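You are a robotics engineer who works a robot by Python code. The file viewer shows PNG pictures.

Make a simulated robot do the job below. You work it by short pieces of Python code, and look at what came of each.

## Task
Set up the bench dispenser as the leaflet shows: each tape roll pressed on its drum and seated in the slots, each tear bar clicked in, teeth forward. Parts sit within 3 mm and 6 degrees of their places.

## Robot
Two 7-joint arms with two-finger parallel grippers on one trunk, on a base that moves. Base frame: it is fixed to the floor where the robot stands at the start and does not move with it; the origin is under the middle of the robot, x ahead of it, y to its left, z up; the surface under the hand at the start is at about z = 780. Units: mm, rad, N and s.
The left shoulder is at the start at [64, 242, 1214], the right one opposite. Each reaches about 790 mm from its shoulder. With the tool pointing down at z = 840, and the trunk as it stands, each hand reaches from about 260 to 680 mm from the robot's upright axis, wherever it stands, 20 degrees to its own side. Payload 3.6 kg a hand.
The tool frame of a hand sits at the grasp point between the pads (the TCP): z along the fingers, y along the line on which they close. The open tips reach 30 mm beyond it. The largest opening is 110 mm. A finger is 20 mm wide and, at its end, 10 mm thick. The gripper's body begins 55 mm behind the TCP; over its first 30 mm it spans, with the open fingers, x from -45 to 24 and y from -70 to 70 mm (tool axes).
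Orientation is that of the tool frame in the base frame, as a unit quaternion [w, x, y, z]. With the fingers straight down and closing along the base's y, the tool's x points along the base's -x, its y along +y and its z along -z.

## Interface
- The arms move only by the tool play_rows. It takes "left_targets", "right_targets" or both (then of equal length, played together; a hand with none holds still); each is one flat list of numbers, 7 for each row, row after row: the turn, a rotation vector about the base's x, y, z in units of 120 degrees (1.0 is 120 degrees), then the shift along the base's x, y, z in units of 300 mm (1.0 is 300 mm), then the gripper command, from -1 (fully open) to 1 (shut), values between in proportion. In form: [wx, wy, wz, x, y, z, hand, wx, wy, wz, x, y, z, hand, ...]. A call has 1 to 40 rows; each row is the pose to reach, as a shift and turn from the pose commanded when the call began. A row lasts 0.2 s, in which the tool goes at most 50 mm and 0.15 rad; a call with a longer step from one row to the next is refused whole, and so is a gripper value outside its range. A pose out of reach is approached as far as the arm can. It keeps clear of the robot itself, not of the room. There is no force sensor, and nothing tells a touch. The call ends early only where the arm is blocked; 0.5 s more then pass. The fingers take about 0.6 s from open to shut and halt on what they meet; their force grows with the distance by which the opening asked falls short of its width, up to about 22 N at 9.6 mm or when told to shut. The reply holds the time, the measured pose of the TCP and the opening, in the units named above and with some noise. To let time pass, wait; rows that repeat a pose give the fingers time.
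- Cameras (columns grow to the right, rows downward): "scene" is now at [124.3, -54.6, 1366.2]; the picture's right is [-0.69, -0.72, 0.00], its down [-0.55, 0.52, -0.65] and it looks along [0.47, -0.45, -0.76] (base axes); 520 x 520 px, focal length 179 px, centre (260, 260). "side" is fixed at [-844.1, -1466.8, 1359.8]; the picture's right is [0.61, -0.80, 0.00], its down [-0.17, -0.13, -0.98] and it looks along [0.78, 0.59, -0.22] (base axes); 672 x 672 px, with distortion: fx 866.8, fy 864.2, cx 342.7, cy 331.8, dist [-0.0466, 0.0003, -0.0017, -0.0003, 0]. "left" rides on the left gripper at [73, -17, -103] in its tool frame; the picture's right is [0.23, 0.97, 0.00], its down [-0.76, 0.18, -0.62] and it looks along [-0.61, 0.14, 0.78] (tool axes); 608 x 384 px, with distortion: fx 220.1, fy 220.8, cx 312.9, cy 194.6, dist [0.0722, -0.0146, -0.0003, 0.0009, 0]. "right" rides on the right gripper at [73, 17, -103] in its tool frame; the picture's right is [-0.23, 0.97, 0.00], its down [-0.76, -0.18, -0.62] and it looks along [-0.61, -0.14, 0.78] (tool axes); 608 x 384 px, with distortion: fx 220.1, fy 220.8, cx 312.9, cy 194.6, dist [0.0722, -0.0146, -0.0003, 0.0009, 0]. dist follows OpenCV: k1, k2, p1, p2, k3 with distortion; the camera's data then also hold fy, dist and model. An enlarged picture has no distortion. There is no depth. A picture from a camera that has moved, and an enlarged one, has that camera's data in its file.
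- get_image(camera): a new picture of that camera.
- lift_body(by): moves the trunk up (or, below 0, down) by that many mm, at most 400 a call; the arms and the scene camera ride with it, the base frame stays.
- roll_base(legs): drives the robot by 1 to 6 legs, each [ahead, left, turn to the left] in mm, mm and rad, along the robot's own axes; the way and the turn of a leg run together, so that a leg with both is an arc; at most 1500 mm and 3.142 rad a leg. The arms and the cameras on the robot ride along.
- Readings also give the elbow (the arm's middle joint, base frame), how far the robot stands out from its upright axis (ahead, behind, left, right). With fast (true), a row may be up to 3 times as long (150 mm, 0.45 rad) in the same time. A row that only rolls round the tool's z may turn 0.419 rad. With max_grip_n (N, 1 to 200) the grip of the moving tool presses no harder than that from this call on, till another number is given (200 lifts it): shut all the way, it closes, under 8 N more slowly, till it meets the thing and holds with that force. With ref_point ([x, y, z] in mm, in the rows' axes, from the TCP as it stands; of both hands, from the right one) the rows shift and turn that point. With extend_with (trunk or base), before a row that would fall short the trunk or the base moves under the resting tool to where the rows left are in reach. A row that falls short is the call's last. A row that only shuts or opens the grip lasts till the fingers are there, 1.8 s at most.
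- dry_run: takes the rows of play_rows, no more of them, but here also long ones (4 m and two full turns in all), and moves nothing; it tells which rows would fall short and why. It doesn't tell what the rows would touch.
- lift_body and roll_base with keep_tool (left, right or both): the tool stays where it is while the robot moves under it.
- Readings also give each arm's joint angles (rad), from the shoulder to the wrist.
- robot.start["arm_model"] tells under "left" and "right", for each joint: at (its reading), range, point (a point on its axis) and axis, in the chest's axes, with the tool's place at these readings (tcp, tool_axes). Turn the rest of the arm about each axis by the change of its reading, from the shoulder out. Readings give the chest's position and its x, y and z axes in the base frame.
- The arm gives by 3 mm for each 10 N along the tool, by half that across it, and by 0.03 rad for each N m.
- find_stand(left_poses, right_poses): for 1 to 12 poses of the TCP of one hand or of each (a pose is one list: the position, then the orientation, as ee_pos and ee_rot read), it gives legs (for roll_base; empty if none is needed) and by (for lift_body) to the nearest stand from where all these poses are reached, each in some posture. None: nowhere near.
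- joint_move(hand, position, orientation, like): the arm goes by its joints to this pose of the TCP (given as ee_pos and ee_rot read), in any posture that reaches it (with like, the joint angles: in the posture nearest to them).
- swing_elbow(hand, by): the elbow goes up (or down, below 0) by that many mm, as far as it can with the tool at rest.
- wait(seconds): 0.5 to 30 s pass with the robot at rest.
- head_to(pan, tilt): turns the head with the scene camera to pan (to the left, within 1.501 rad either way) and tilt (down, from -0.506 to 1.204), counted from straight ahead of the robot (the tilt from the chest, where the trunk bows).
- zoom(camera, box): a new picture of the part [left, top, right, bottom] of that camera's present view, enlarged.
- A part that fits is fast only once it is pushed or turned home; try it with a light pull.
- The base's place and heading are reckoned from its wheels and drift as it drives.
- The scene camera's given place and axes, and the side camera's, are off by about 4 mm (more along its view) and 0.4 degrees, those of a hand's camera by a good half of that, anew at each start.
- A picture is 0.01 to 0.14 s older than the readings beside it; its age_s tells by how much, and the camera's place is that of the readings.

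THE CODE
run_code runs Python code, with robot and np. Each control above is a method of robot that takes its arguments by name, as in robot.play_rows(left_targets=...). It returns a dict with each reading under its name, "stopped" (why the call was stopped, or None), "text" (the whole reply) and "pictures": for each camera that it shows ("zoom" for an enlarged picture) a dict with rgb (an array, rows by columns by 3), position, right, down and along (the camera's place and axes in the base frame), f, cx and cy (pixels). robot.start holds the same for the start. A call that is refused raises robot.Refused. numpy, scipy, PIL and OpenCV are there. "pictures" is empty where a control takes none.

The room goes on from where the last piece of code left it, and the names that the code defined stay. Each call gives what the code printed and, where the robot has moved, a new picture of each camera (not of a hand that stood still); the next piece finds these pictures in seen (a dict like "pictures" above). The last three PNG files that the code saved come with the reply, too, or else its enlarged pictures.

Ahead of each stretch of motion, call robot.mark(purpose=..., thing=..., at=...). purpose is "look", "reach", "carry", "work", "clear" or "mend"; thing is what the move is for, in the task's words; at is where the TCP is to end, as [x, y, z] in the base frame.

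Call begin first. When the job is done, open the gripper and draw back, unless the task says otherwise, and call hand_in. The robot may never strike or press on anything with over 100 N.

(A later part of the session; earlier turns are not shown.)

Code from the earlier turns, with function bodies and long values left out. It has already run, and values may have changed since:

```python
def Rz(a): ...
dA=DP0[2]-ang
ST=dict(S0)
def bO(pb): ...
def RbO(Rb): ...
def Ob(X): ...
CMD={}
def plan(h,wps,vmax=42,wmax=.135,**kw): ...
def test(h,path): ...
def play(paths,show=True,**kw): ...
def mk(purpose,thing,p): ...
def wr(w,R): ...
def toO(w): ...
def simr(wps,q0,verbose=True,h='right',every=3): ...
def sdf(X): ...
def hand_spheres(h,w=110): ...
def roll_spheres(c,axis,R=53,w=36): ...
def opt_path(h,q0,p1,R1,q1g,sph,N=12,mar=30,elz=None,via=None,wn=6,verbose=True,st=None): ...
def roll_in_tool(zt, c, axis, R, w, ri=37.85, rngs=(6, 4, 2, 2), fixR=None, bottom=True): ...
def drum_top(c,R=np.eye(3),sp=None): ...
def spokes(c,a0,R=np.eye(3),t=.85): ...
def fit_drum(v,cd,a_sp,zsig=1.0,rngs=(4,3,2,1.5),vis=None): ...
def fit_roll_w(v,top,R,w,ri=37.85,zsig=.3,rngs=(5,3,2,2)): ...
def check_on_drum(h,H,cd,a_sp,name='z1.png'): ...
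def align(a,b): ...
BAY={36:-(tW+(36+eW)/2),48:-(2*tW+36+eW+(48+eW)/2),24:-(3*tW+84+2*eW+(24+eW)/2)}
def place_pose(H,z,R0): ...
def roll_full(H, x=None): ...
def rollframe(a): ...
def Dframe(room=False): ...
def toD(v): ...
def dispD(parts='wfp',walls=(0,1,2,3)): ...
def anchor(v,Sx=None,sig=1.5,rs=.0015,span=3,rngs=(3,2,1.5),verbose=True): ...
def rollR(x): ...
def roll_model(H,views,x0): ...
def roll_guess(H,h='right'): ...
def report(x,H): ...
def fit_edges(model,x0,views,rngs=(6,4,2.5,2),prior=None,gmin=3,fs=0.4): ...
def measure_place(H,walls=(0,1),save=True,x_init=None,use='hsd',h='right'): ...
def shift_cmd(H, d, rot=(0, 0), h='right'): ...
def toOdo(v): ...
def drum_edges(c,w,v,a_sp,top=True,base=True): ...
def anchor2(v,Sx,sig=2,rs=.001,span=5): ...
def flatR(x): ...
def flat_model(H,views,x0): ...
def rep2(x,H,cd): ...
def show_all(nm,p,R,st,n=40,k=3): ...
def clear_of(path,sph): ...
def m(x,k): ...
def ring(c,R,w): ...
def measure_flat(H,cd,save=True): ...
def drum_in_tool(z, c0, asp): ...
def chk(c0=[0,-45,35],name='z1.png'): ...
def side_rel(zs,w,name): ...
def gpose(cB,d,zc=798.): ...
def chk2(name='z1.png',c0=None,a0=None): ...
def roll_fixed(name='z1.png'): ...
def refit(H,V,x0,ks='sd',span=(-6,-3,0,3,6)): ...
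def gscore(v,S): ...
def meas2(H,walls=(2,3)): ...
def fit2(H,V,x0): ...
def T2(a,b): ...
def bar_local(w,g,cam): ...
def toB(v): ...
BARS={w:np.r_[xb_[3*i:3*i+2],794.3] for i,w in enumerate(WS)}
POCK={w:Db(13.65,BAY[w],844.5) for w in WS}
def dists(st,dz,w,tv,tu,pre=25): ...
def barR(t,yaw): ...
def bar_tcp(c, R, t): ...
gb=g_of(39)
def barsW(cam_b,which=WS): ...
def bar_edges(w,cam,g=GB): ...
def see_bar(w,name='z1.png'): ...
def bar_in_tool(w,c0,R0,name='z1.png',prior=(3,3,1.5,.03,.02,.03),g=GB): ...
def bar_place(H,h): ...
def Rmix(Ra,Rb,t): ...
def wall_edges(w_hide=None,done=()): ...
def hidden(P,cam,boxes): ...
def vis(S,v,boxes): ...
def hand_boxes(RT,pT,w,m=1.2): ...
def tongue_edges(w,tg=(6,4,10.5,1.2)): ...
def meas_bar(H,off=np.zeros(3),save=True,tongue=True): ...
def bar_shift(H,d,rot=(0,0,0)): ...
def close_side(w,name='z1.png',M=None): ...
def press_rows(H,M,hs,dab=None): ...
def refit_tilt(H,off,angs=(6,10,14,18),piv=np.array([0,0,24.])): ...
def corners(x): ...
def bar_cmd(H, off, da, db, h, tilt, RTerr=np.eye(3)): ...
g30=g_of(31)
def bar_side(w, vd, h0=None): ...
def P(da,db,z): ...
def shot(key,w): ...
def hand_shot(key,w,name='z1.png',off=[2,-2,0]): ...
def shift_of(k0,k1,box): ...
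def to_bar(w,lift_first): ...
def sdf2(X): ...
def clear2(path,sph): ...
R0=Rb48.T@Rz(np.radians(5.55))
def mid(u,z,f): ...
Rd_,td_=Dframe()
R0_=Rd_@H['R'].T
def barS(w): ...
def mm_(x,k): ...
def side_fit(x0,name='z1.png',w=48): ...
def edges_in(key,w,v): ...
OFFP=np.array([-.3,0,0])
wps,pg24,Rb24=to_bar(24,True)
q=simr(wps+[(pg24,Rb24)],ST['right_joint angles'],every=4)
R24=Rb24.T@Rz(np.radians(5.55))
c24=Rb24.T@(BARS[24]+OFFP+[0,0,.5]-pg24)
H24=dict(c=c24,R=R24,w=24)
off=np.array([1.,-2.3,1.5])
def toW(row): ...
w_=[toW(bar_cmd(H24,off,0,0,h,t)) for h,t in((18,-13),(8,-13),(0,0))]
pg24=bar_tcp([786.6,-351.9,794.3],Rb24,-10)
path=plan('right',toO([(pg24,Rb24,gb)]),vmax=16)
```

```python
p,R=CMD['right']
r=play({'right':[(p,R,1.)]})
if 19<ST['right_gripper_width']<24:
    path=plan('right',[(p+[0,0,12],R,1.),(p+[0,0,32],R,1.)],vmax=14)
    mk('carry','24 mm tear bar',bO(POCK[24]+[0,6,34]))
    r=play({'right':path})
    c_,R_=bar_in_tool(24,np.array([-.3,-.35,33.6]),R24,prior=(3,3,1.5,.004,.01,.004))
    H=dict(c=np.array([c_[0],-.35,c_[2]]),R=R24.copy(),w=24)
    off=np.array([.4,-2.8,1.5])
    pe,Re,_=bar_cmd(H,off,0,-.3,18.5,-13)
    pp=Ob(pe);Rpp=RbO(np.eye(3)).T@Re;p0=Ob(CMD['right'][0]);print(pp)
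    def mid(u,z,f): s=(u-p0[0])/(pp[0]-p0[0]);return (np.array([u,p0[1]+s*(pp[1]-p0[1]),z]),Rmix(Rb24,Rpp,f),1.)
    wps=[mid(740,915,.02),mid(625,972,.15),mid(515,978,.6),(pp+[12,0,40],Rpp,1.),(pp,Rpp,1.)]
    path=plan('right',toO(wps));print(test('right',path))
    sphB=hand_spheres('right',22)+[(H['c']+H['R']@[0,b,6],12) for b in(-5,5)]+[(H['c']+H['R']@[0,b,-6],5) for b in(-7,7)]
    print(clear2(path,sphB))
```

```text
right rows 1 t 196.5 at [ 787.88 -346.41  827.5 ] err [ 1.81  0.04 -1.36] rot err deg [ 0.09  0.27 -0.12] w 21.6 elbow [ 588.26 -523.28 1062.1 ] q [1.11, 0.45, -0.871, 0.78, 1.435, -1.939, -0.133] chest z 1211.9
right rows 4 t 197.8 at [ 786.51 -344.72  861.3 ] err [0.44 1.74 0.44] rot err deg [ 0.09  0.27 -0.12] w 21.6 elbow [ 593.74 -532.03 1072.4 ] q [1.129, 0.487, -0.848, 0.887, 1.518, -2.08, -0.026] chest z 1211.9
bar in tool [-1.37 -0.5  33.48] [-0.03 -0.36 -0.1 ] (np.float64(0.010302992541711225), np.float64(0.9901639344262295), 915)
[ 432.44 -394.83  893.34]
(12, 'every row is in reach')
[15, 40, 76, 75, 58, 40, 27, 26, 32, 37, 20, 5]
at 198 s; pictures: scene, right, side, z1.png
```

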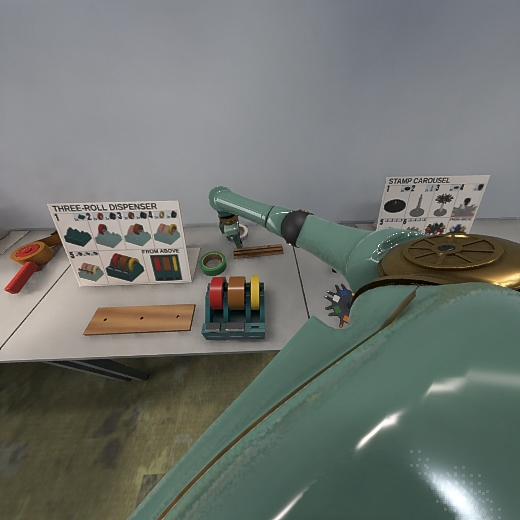

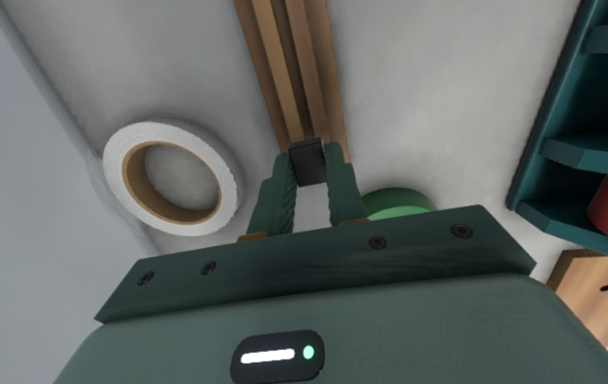

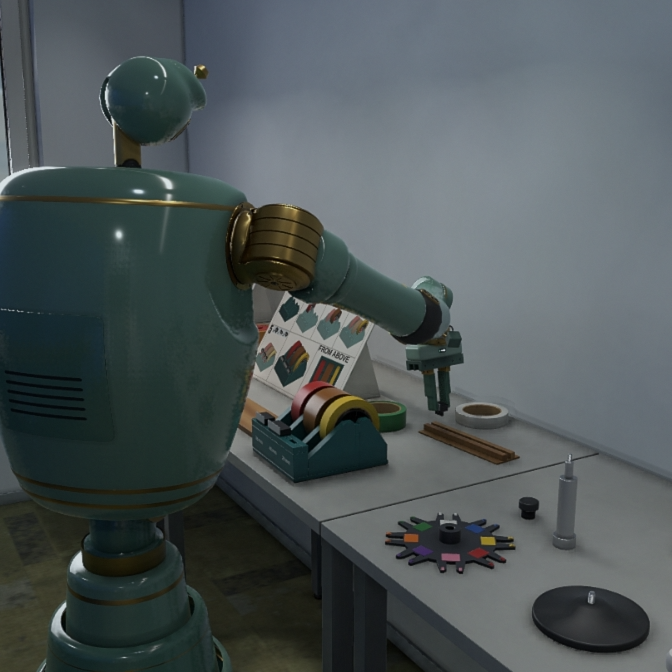

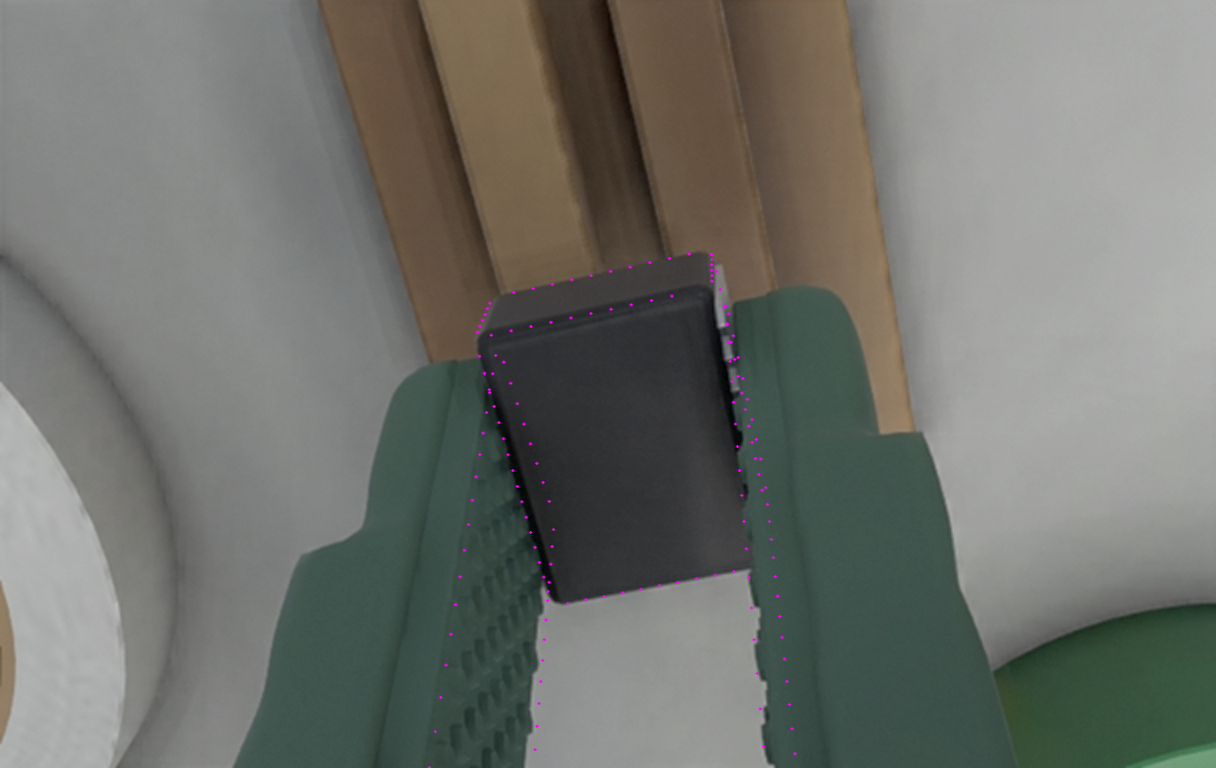

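```python
mk('carry','24 mm tear bar',bar_cmd(H,off,0,0,0,0)[0])
r=play({'right':path})
mb=meas_bar(H,off)
```

```text
right rows 12 t 200.6 at [ 431.88 -397.23  893.6 ] err [-0.56 -2.39  0.26] rot err deg [-0.03 -0.06 -0.16] w 21.6 elbow [ 610.28 -549.32 1095.5 ] q [1.274, 0.597, -1.635, 2.175, 2.222, -2.278, 1.63] chest z 1211.8
da -1.30 db -0.07 h 18.52  tip da -1.28 db -2.69  rot [-13.76  -0.18  -0.36] in tool [-1.2  -0.27 32.65] true-cmd [-0.81 -2.84  0.69] inset 0.39 [   0.03    0.99 2004.  ]
at 201 s; pictures: scene, right, side, z1.png, z2.png
```

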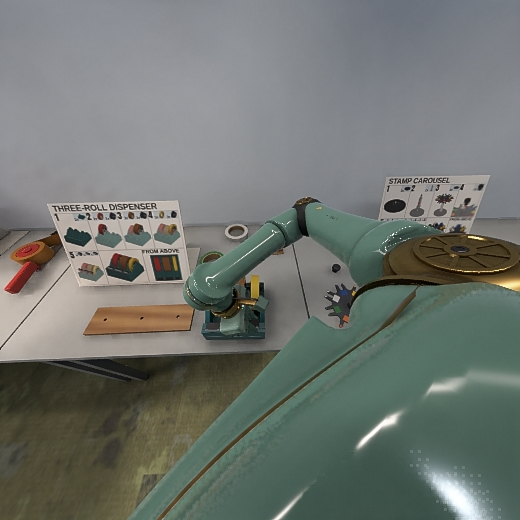

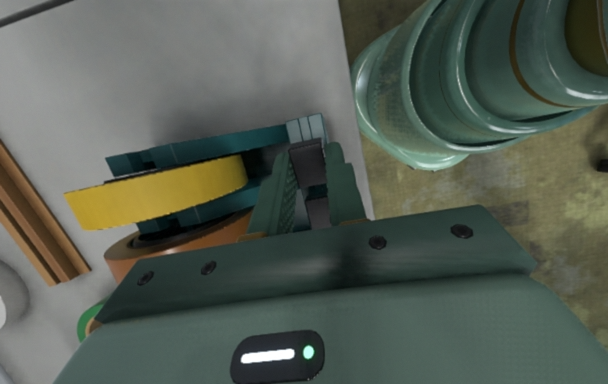

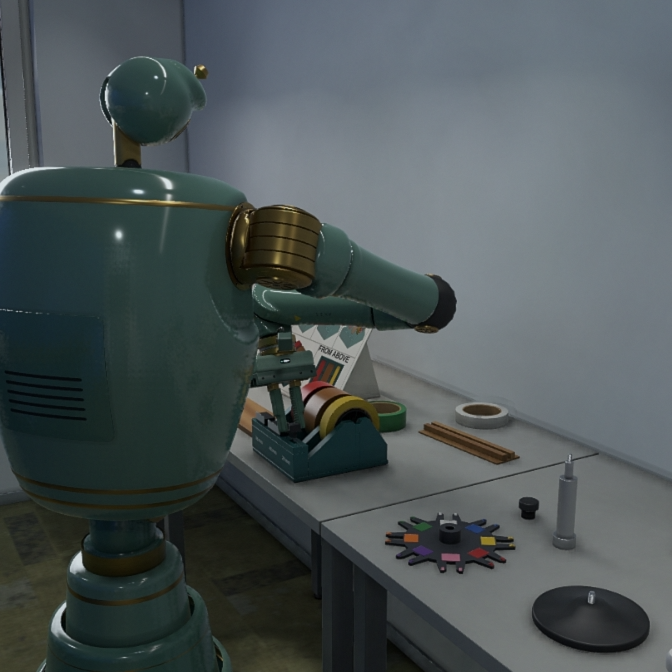

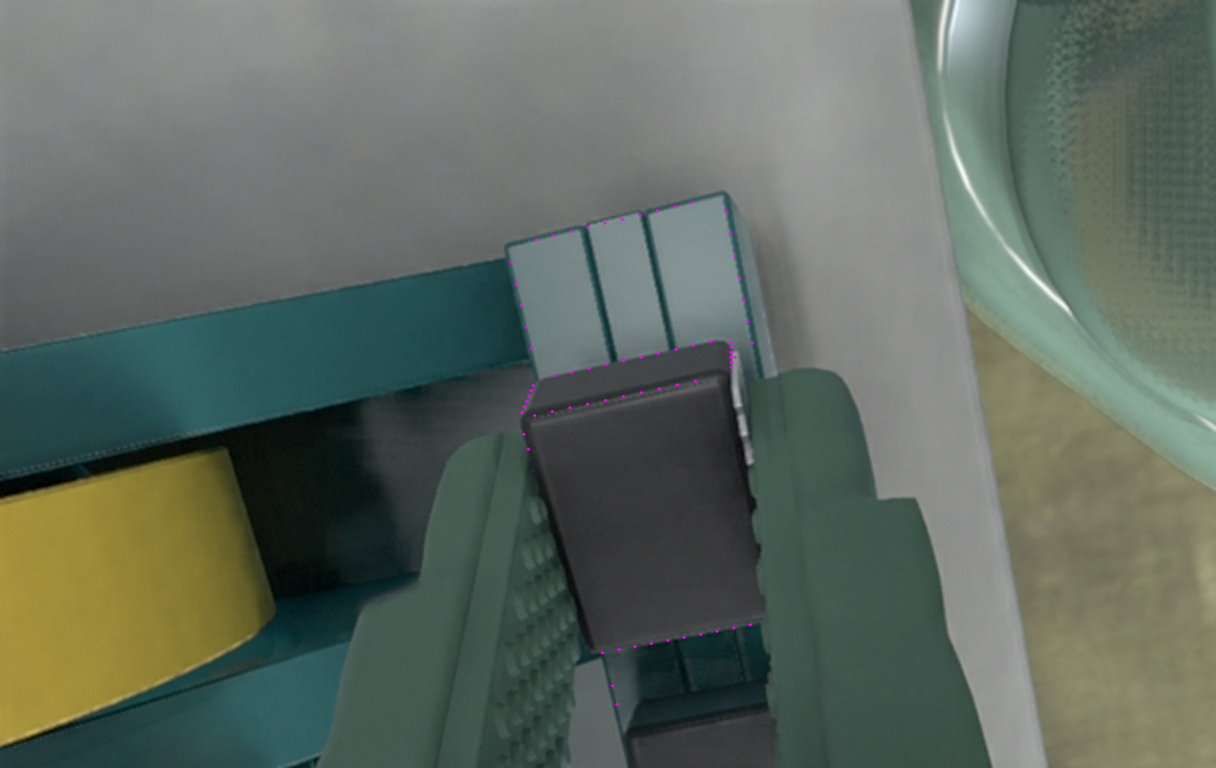

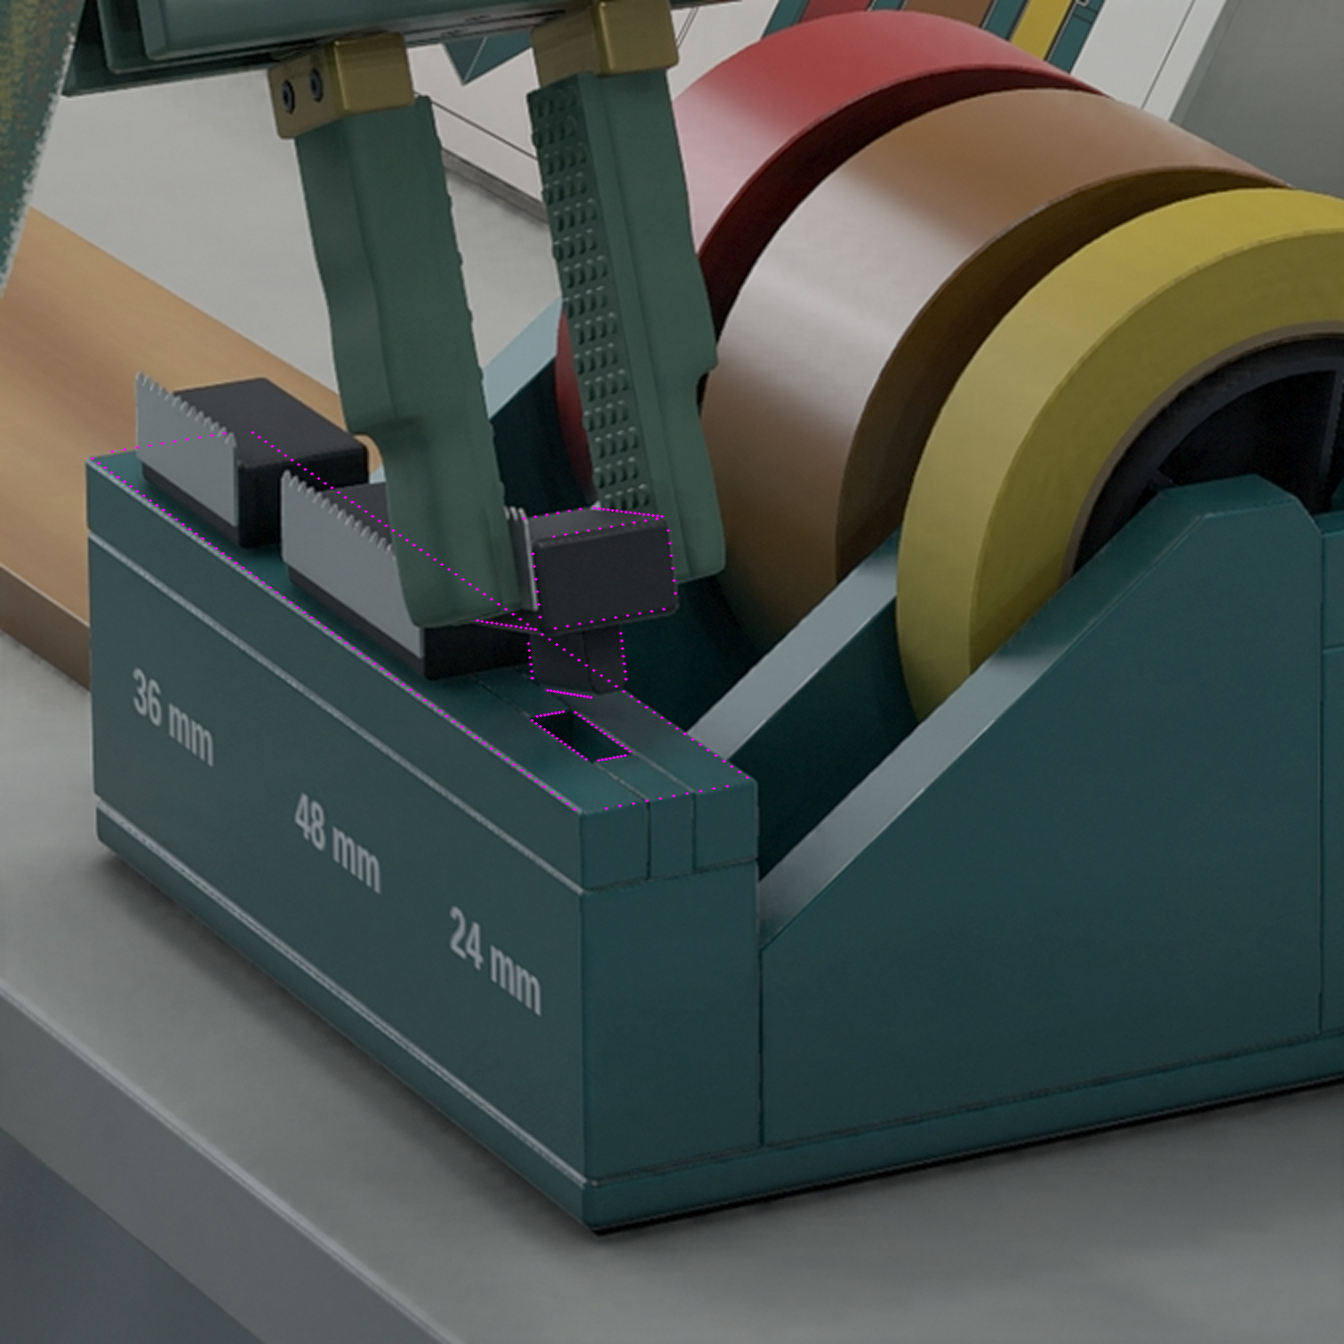

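```python
H['c']=np.array([-1.2,-.3,32.75]);off=np.array([-.45,-2.3,.5])
mk('work','24 mm tear bar',bar_cmd(H,off,0,0,0,0)[0])
seq=[(-.3,15,-12.5),(-.3,12,-12.5),(-.3,9.5,-12.5),(1.6,9.3,-12.5),(3.1,9.1,-12.5)]
path=[bar_cmd(H,off,0,db,h,t) for db,h,t in seq]
r=play({'right':path})
mb=meas_bar(H,off,tongue=False)
vd=close_side(24,'z3.png')
```

```text
right rows 5 t 201.8 at [ 433.02 -395.32  886.1 ] err [-0.39 -2.96  1.8 ] rot err deg [-0.47  0.05 -0.18] w 21.6 elbow [ 608.03 -553.22 1085.  ] q [1.23, 0.592, -1.611, 2.147, 2.206, -2.302, 1.623] chest z 1213.7
da 0.36 db 2.22 h 10.48  tip da 0.34 db 0.05  rot [-11.38   0.07  -0.34] in tool [-1.06 -0.19 31.99] true-cmd [ 0.09 -3.21  1.04] inset 0.49 [   0.02    0.99 1975.  ]
at 202 s; pictures: scene, right, side, z1.png, z2.png, z3.png
```

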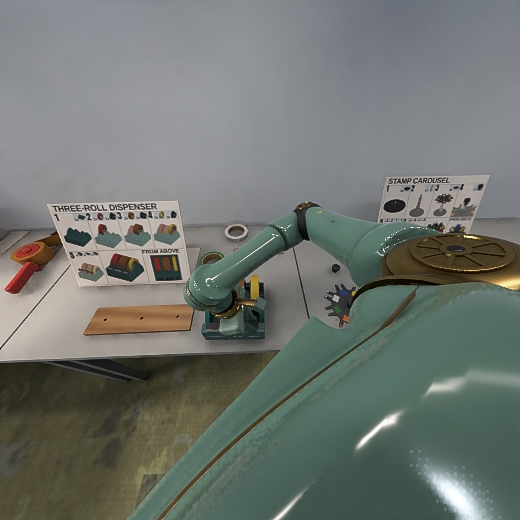

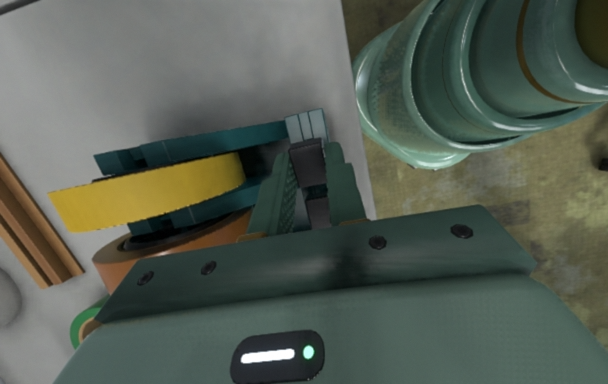

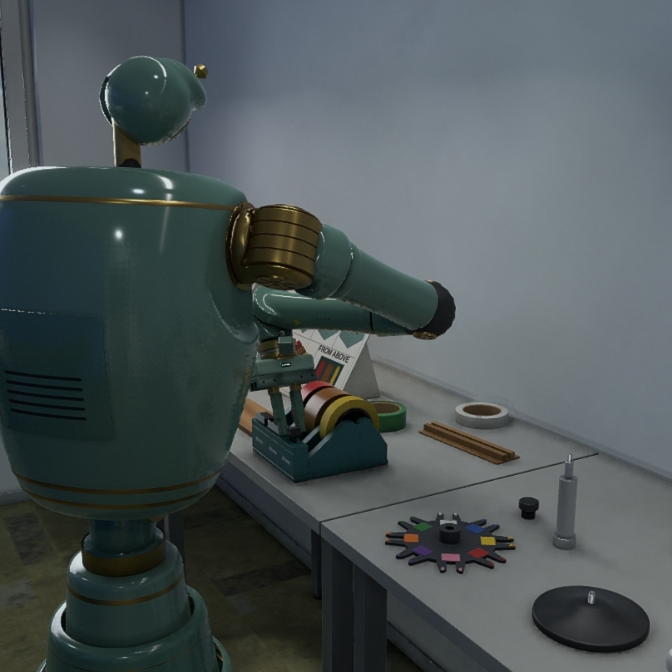

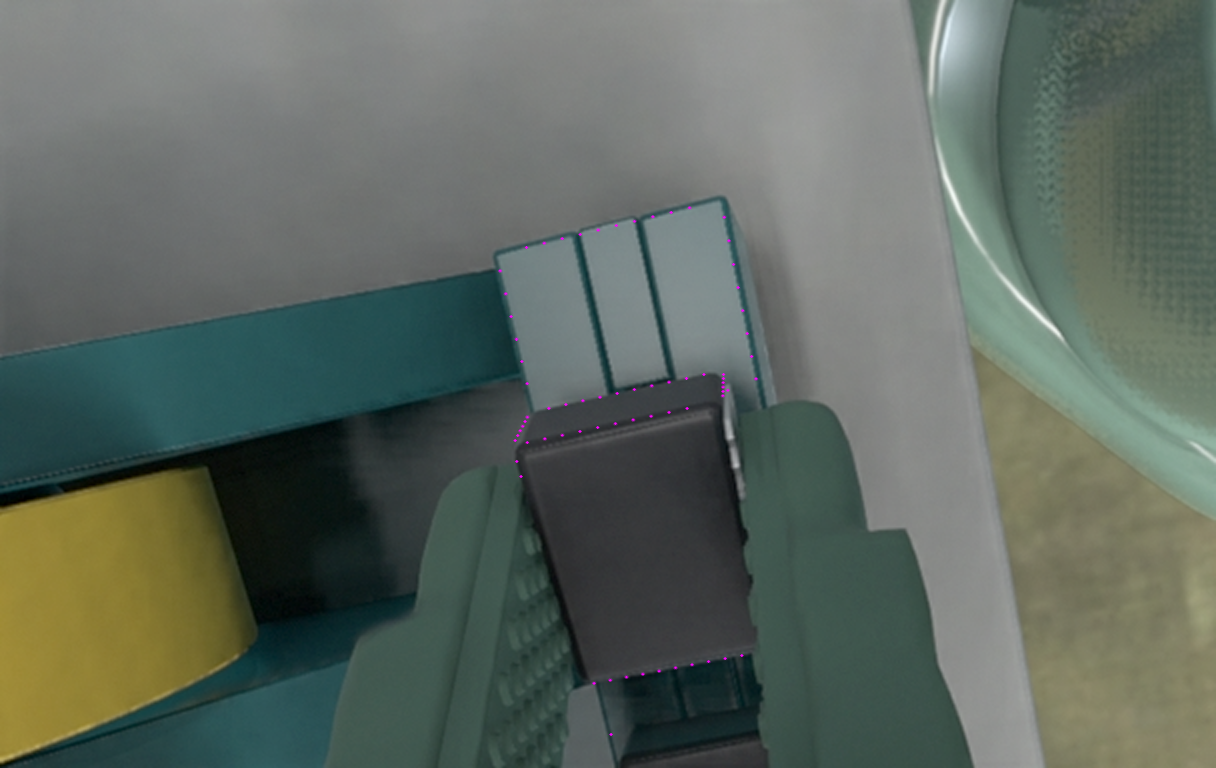

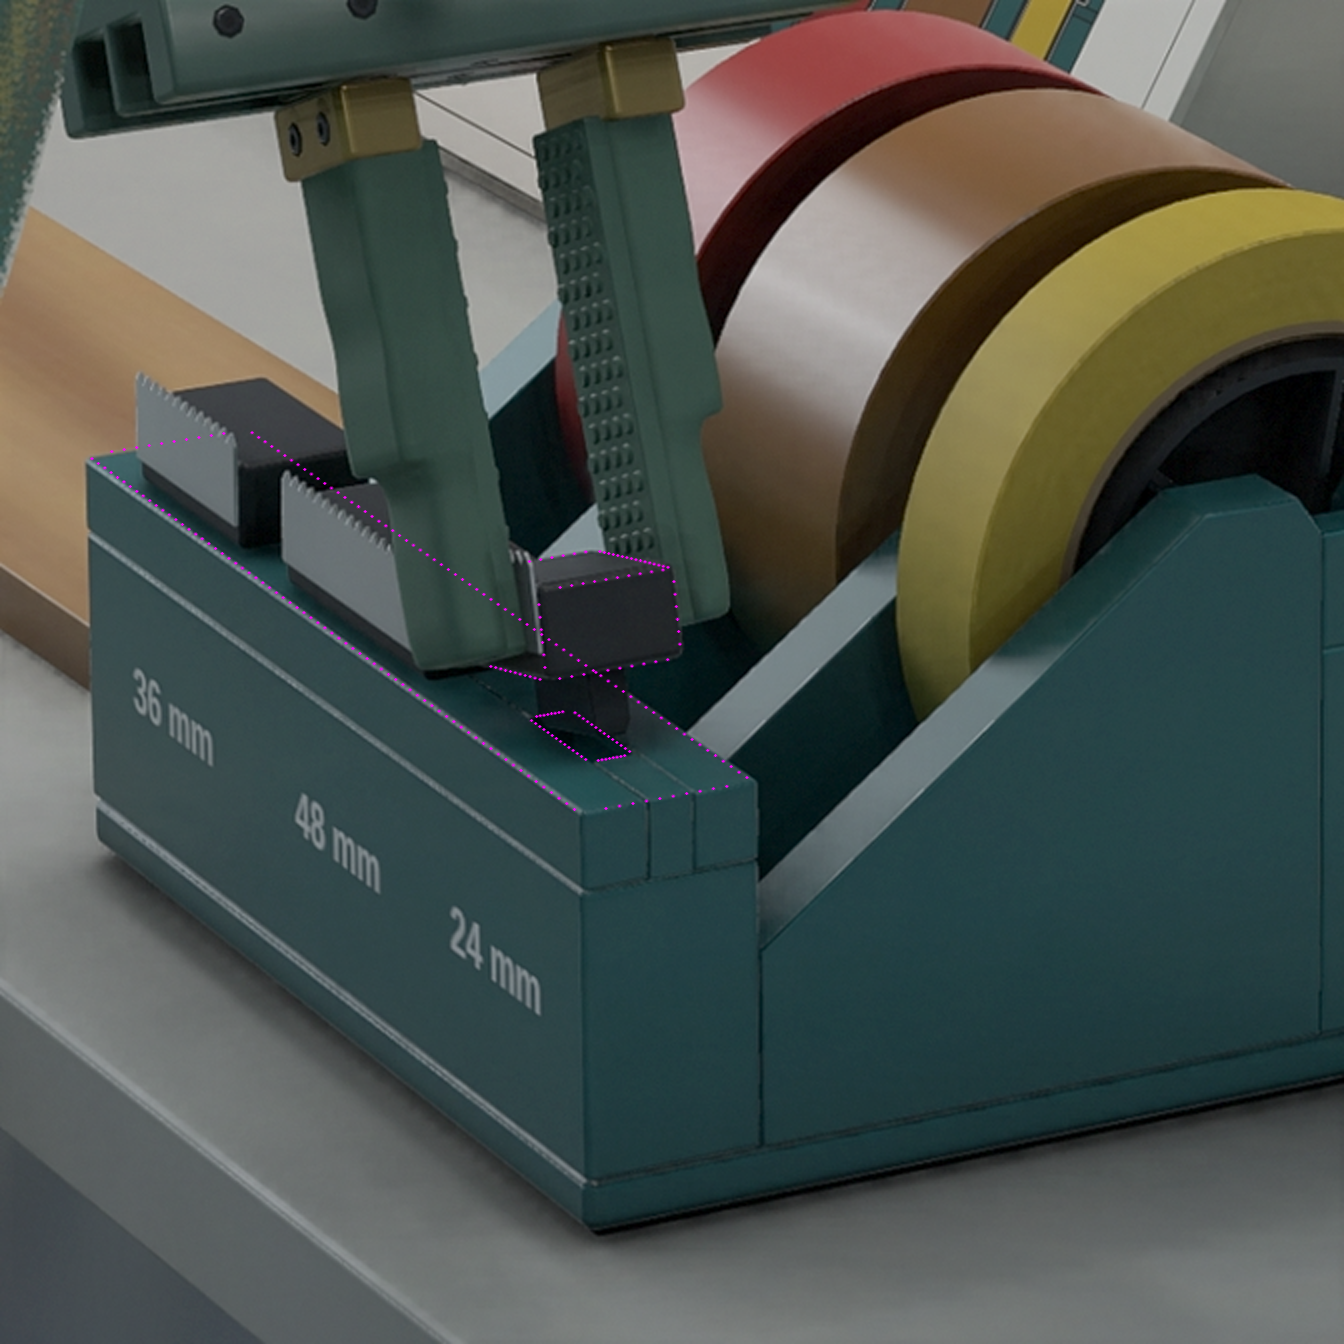

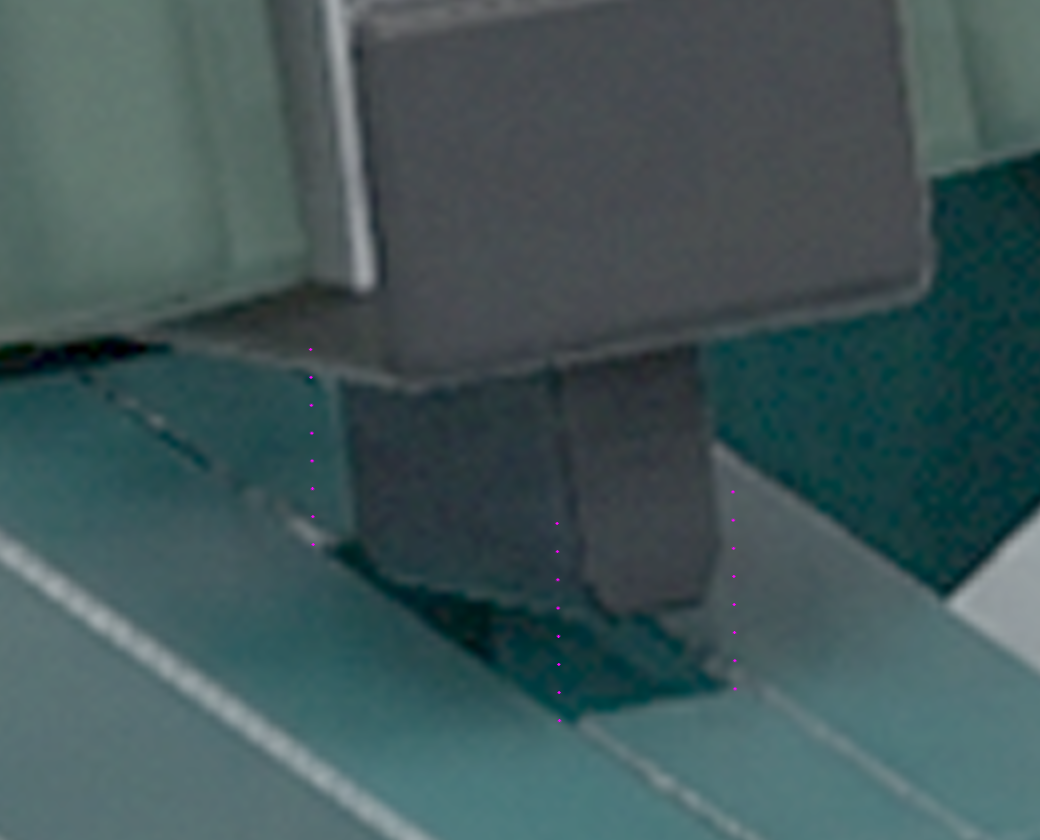

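```python
H['c']=np.array([-1.1,-.25,32.2]);off=np.array([.25,-2.4,.9])
seq=[(2.6,8.8,-12.3),(2.2,7,-10.2),(1.6,5,-7.2)]
path=[bar_cmd(H,off,0,db,h,t) for db,h,t in seq]
r=play({'right':path})
mb=meas_bar(H,off,tongue=False)
vd=close_side(24,'z3.png')
```

```text
right rows 3 t 202.6 at [ 432.6  -397.14  882.5 ] err [-0.04 -0.39  2.32] rot err deg [-0.51  0.29 -0.1 ] w 21.6 elbow [ 603.13 -577.61 1075.8 ] q [1.164, 0.651, -1.555, 2.22, 2.084, -2.267, 1.585] chest z 1213.6
da -0.15 db 0.89 h 5.73  tip da -0.20 db -0.45  rot [-7.03  0.22 -0.23] in tool [-1.25 -0.24 32.37] true-cmd [ 0.26 -3.01  1.78] inset 0.48 [   0.02    0.98 1982.  ]
at 203 s; pictures: scene, right, side, z1.png, z2.png, z3.png
```

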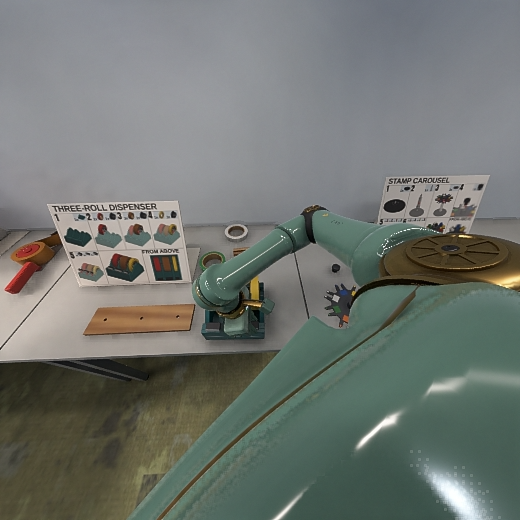

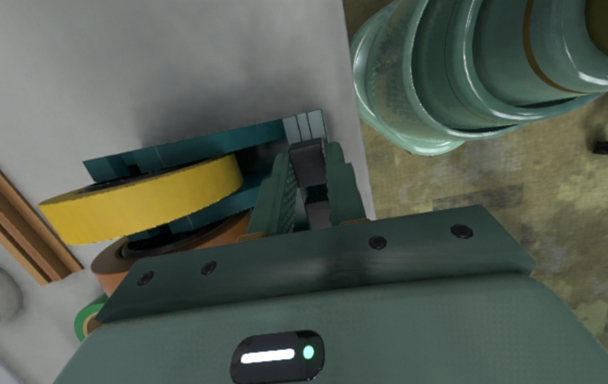

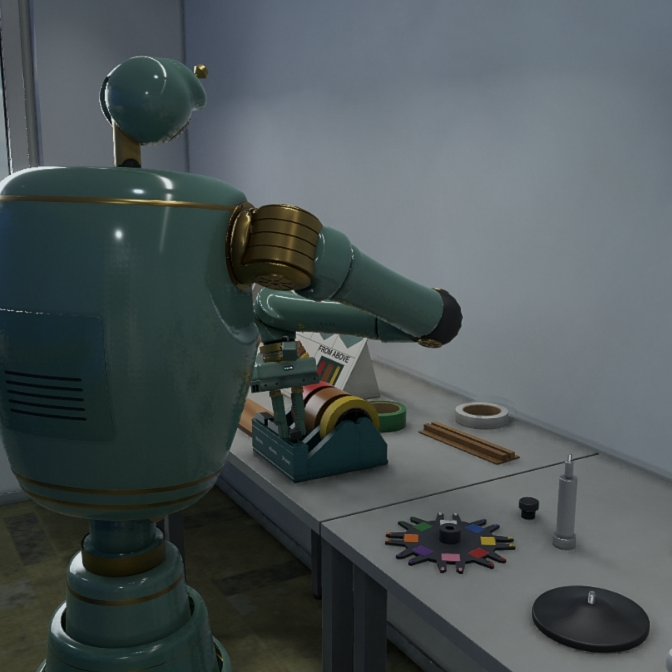

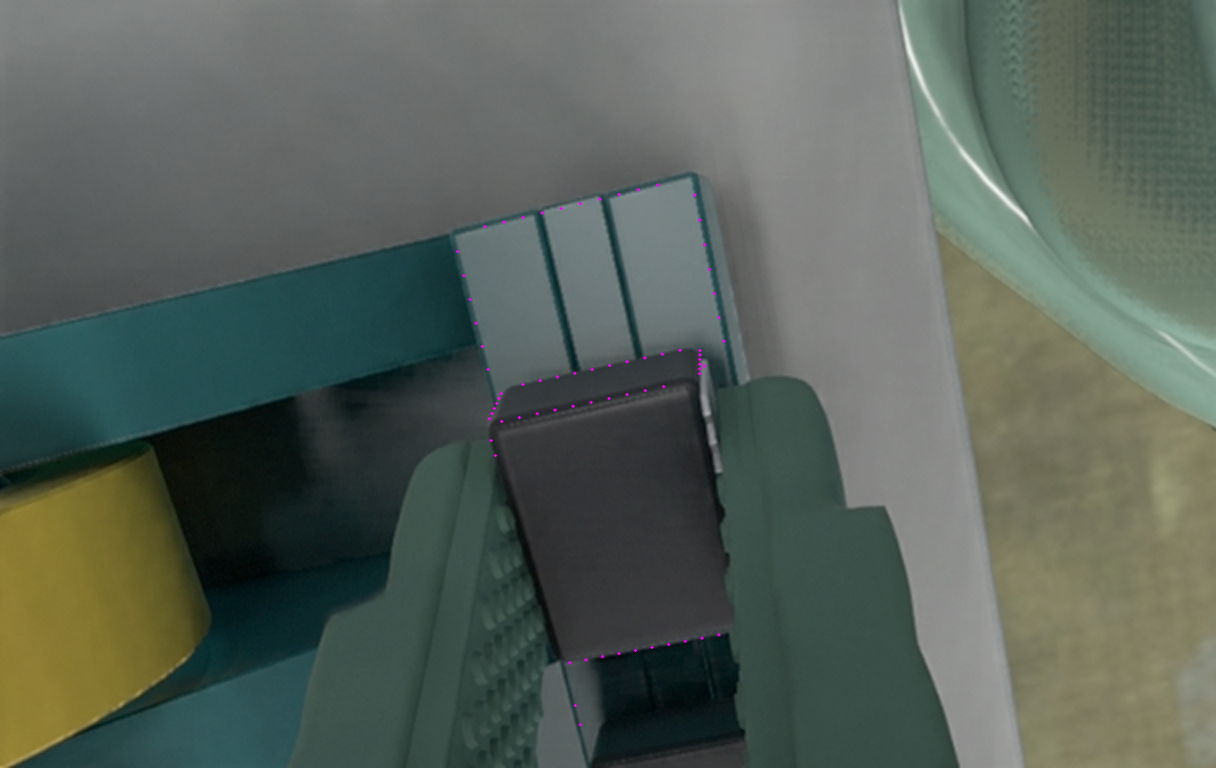

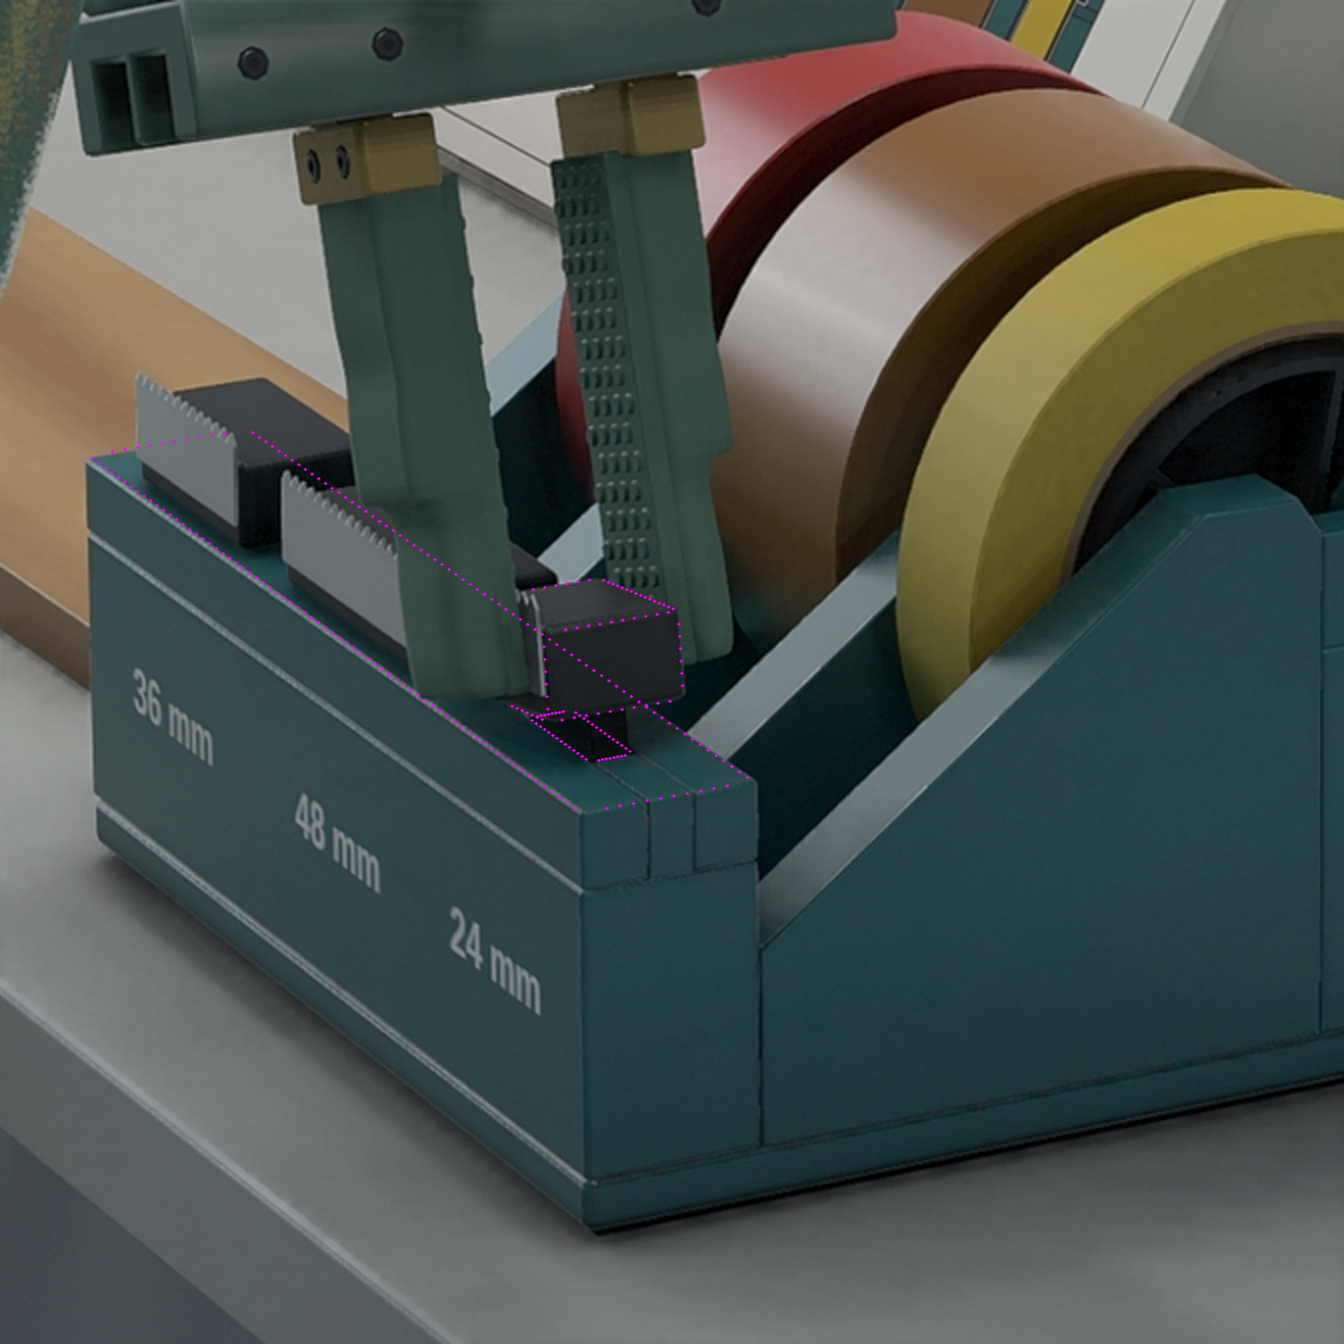

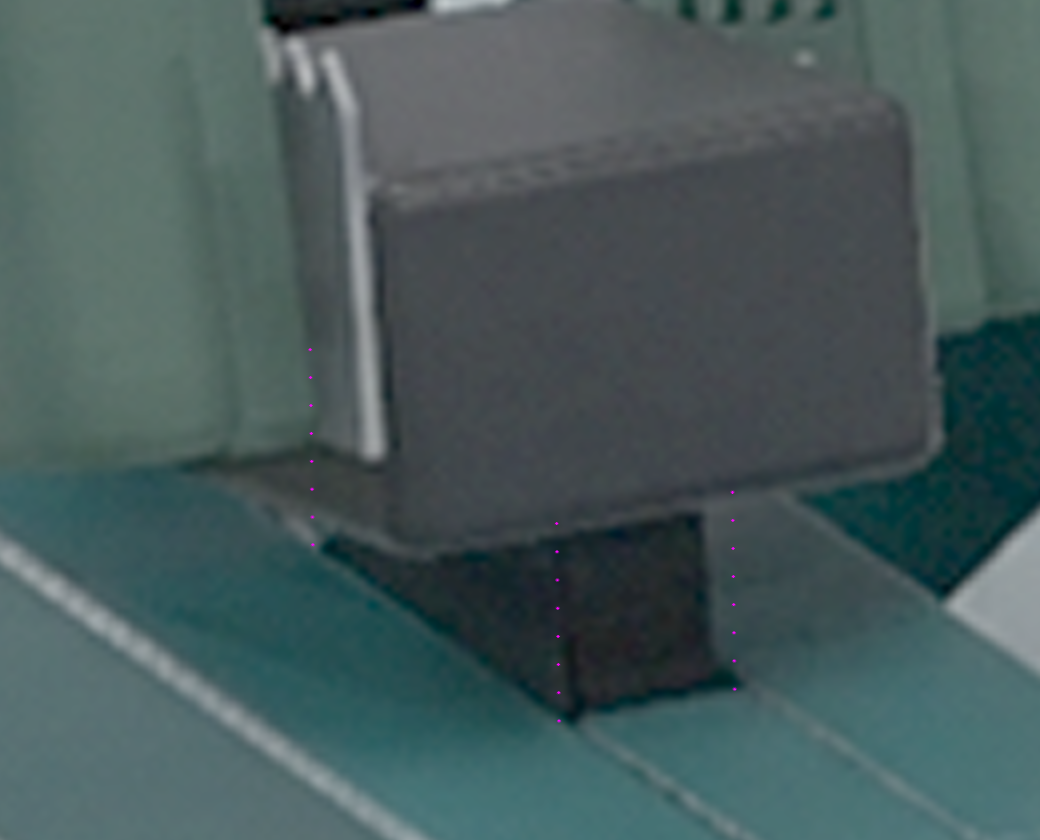

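```python
off=np.array([.25,-2.7,1.6]);H['c']=np.array([-1.2,-.25,32.35])
seq=[(1.0,3.6,-4.2),(.5,1.8,-1.6),(.2,.4,.2)]
path=[bar_cmd(H,off,0.1,db,h,t) for db,h,t in seq]
r=play({'right':path})
mb=meas_bar(H,off,tongue=False,save=False)
vd=close_side(24,'z3.png')
shot('24 held',24)
```

```text
right rows 3 t 203.6 at [ 432.4  -404.29  878.8 ] err [-0.21 -2.24  2.92] rot err deg [-0.36  0.1  -0.21] w 21.6 elbow [ 597.84 -609.24 1064.5 ] q [1.061, 0.731, -1.482, 2.32, 1.894, -2.206, 1.518] chest z 1213.6
da -0.12 db -0.77 h 0.93  tip da -0.12 db -0.68  rot [ 0.46  0.   -0.28] in tool [-1.23 -0.24 32.79] true-cmd [ 0.1  -3.43  2.54] inset -0.14 [   0.01    0.99 1981.  ]
24 held back edge 0.56 blade edge -0.04 top 0.66 bottom 0.36
at 204 s; pictures: scene, right, side, z3.png
```

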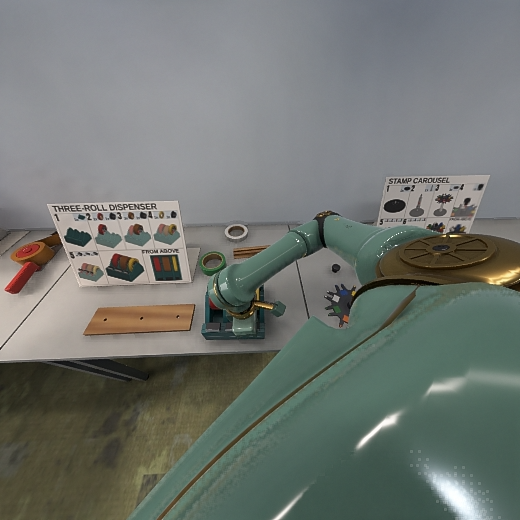

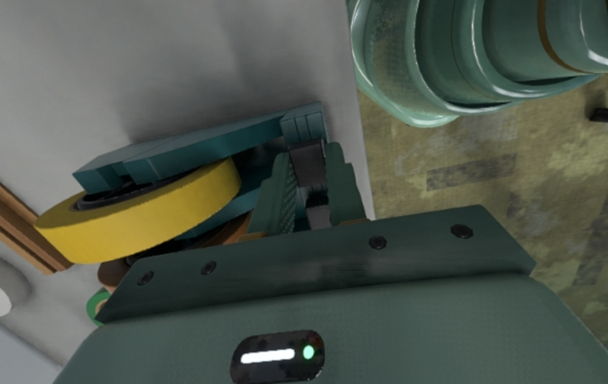

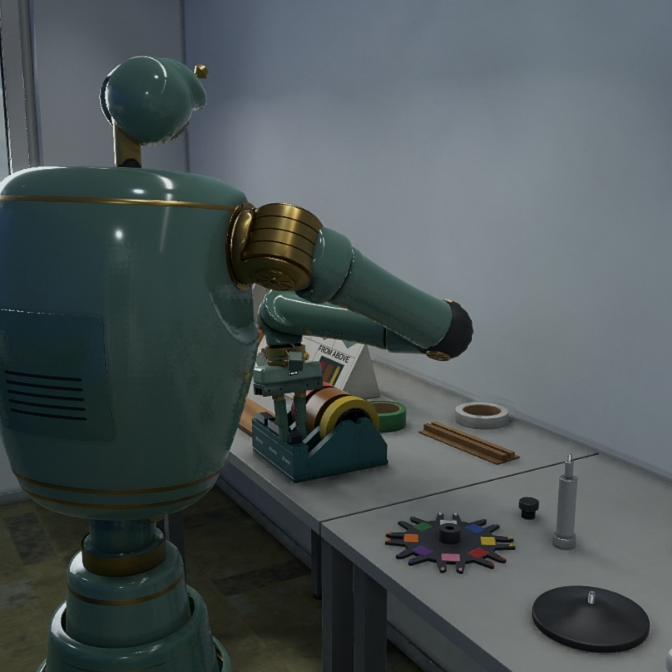

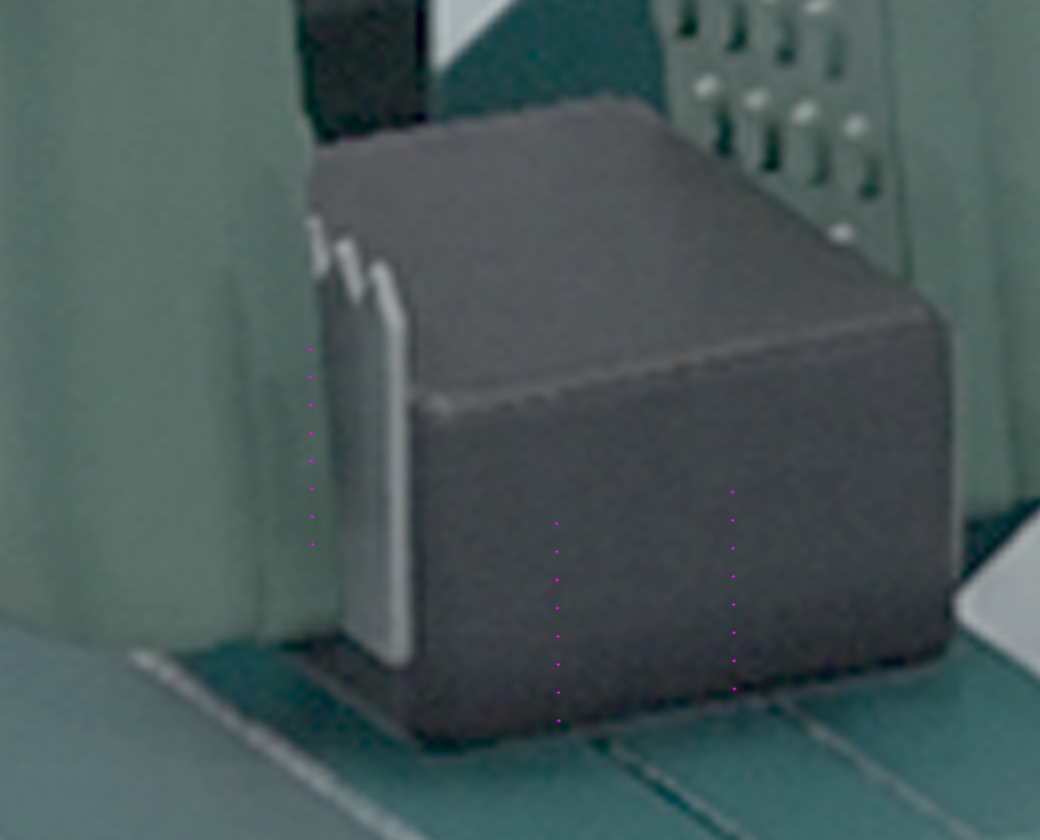

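```python
pB=Rd_@np.array([13.65-.1,BAY[24]+2.6,0.])+td_
p,Rc=CMD['right'];print(Rd_.T@(p-pB))
mk('work','24 mm tear bar',P(3,0,889))
up=[(P(0,4.5,888),Rmix(Rc,R0_,.3),g30),(P(1,2,896),Rmix(Rc,R0_,.7),g30),(P(2.5,0,899),R0_,g30)]
tt_=test('right',up+[(P(3,0,890),R0_,1.),(P(3,0,877),R0_,1.)]);print(tt_)
r=play({'right':[(p,Rc,g30)]*2})
shot('24 free',24)
if ST['right_gripper_width']>29 and 'every row' in tt_[1]:
    r=play({'right':up});print(Rd_.T@(np.array(ST['right_ee_pos'])-pB))
    shot('24 free2',24)
vd=close_side(24,'z3.png')
```

```text
[ -0.3    4.62 875.88]
(5, 'every row is in reach')
right rows 2 t 204.6 at [ 432.47 -400.89  877.  ] err [-0.13  1.16  1.12] rot err deg [ 0.18 -0.12 -0.09] w 30.8 elbow [ 598.89 -611.94 1060.2 ] q [1.056, 0.731, -1.477, 2.32, 1.881, -2.201, 1.511] chest z 1211.9
24 free back edge 0.62 blade edge 0.06 top 0.46 bottom 0.14
right rows 3 t 205.7 at [ 436.3  -408.06  900.3 ] err [ 1.01 -1.32  1.3 ] rot err deg [ 0.25 -0.03  0.  ] w 30.8 elbow [ 597.04 -647.54 1065.8 ] q [0.995, 0.852, -1.374, 2.471, 1.731, -2.1, 1.429] chest z 1211.9
[  3.55  -1.29 900.3 ]
24 free2 back edge 0.62 blade edge 0.06 top 0.46 bottom 0.14
at 206 s; pictures: scene, right, side, z3.png
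```

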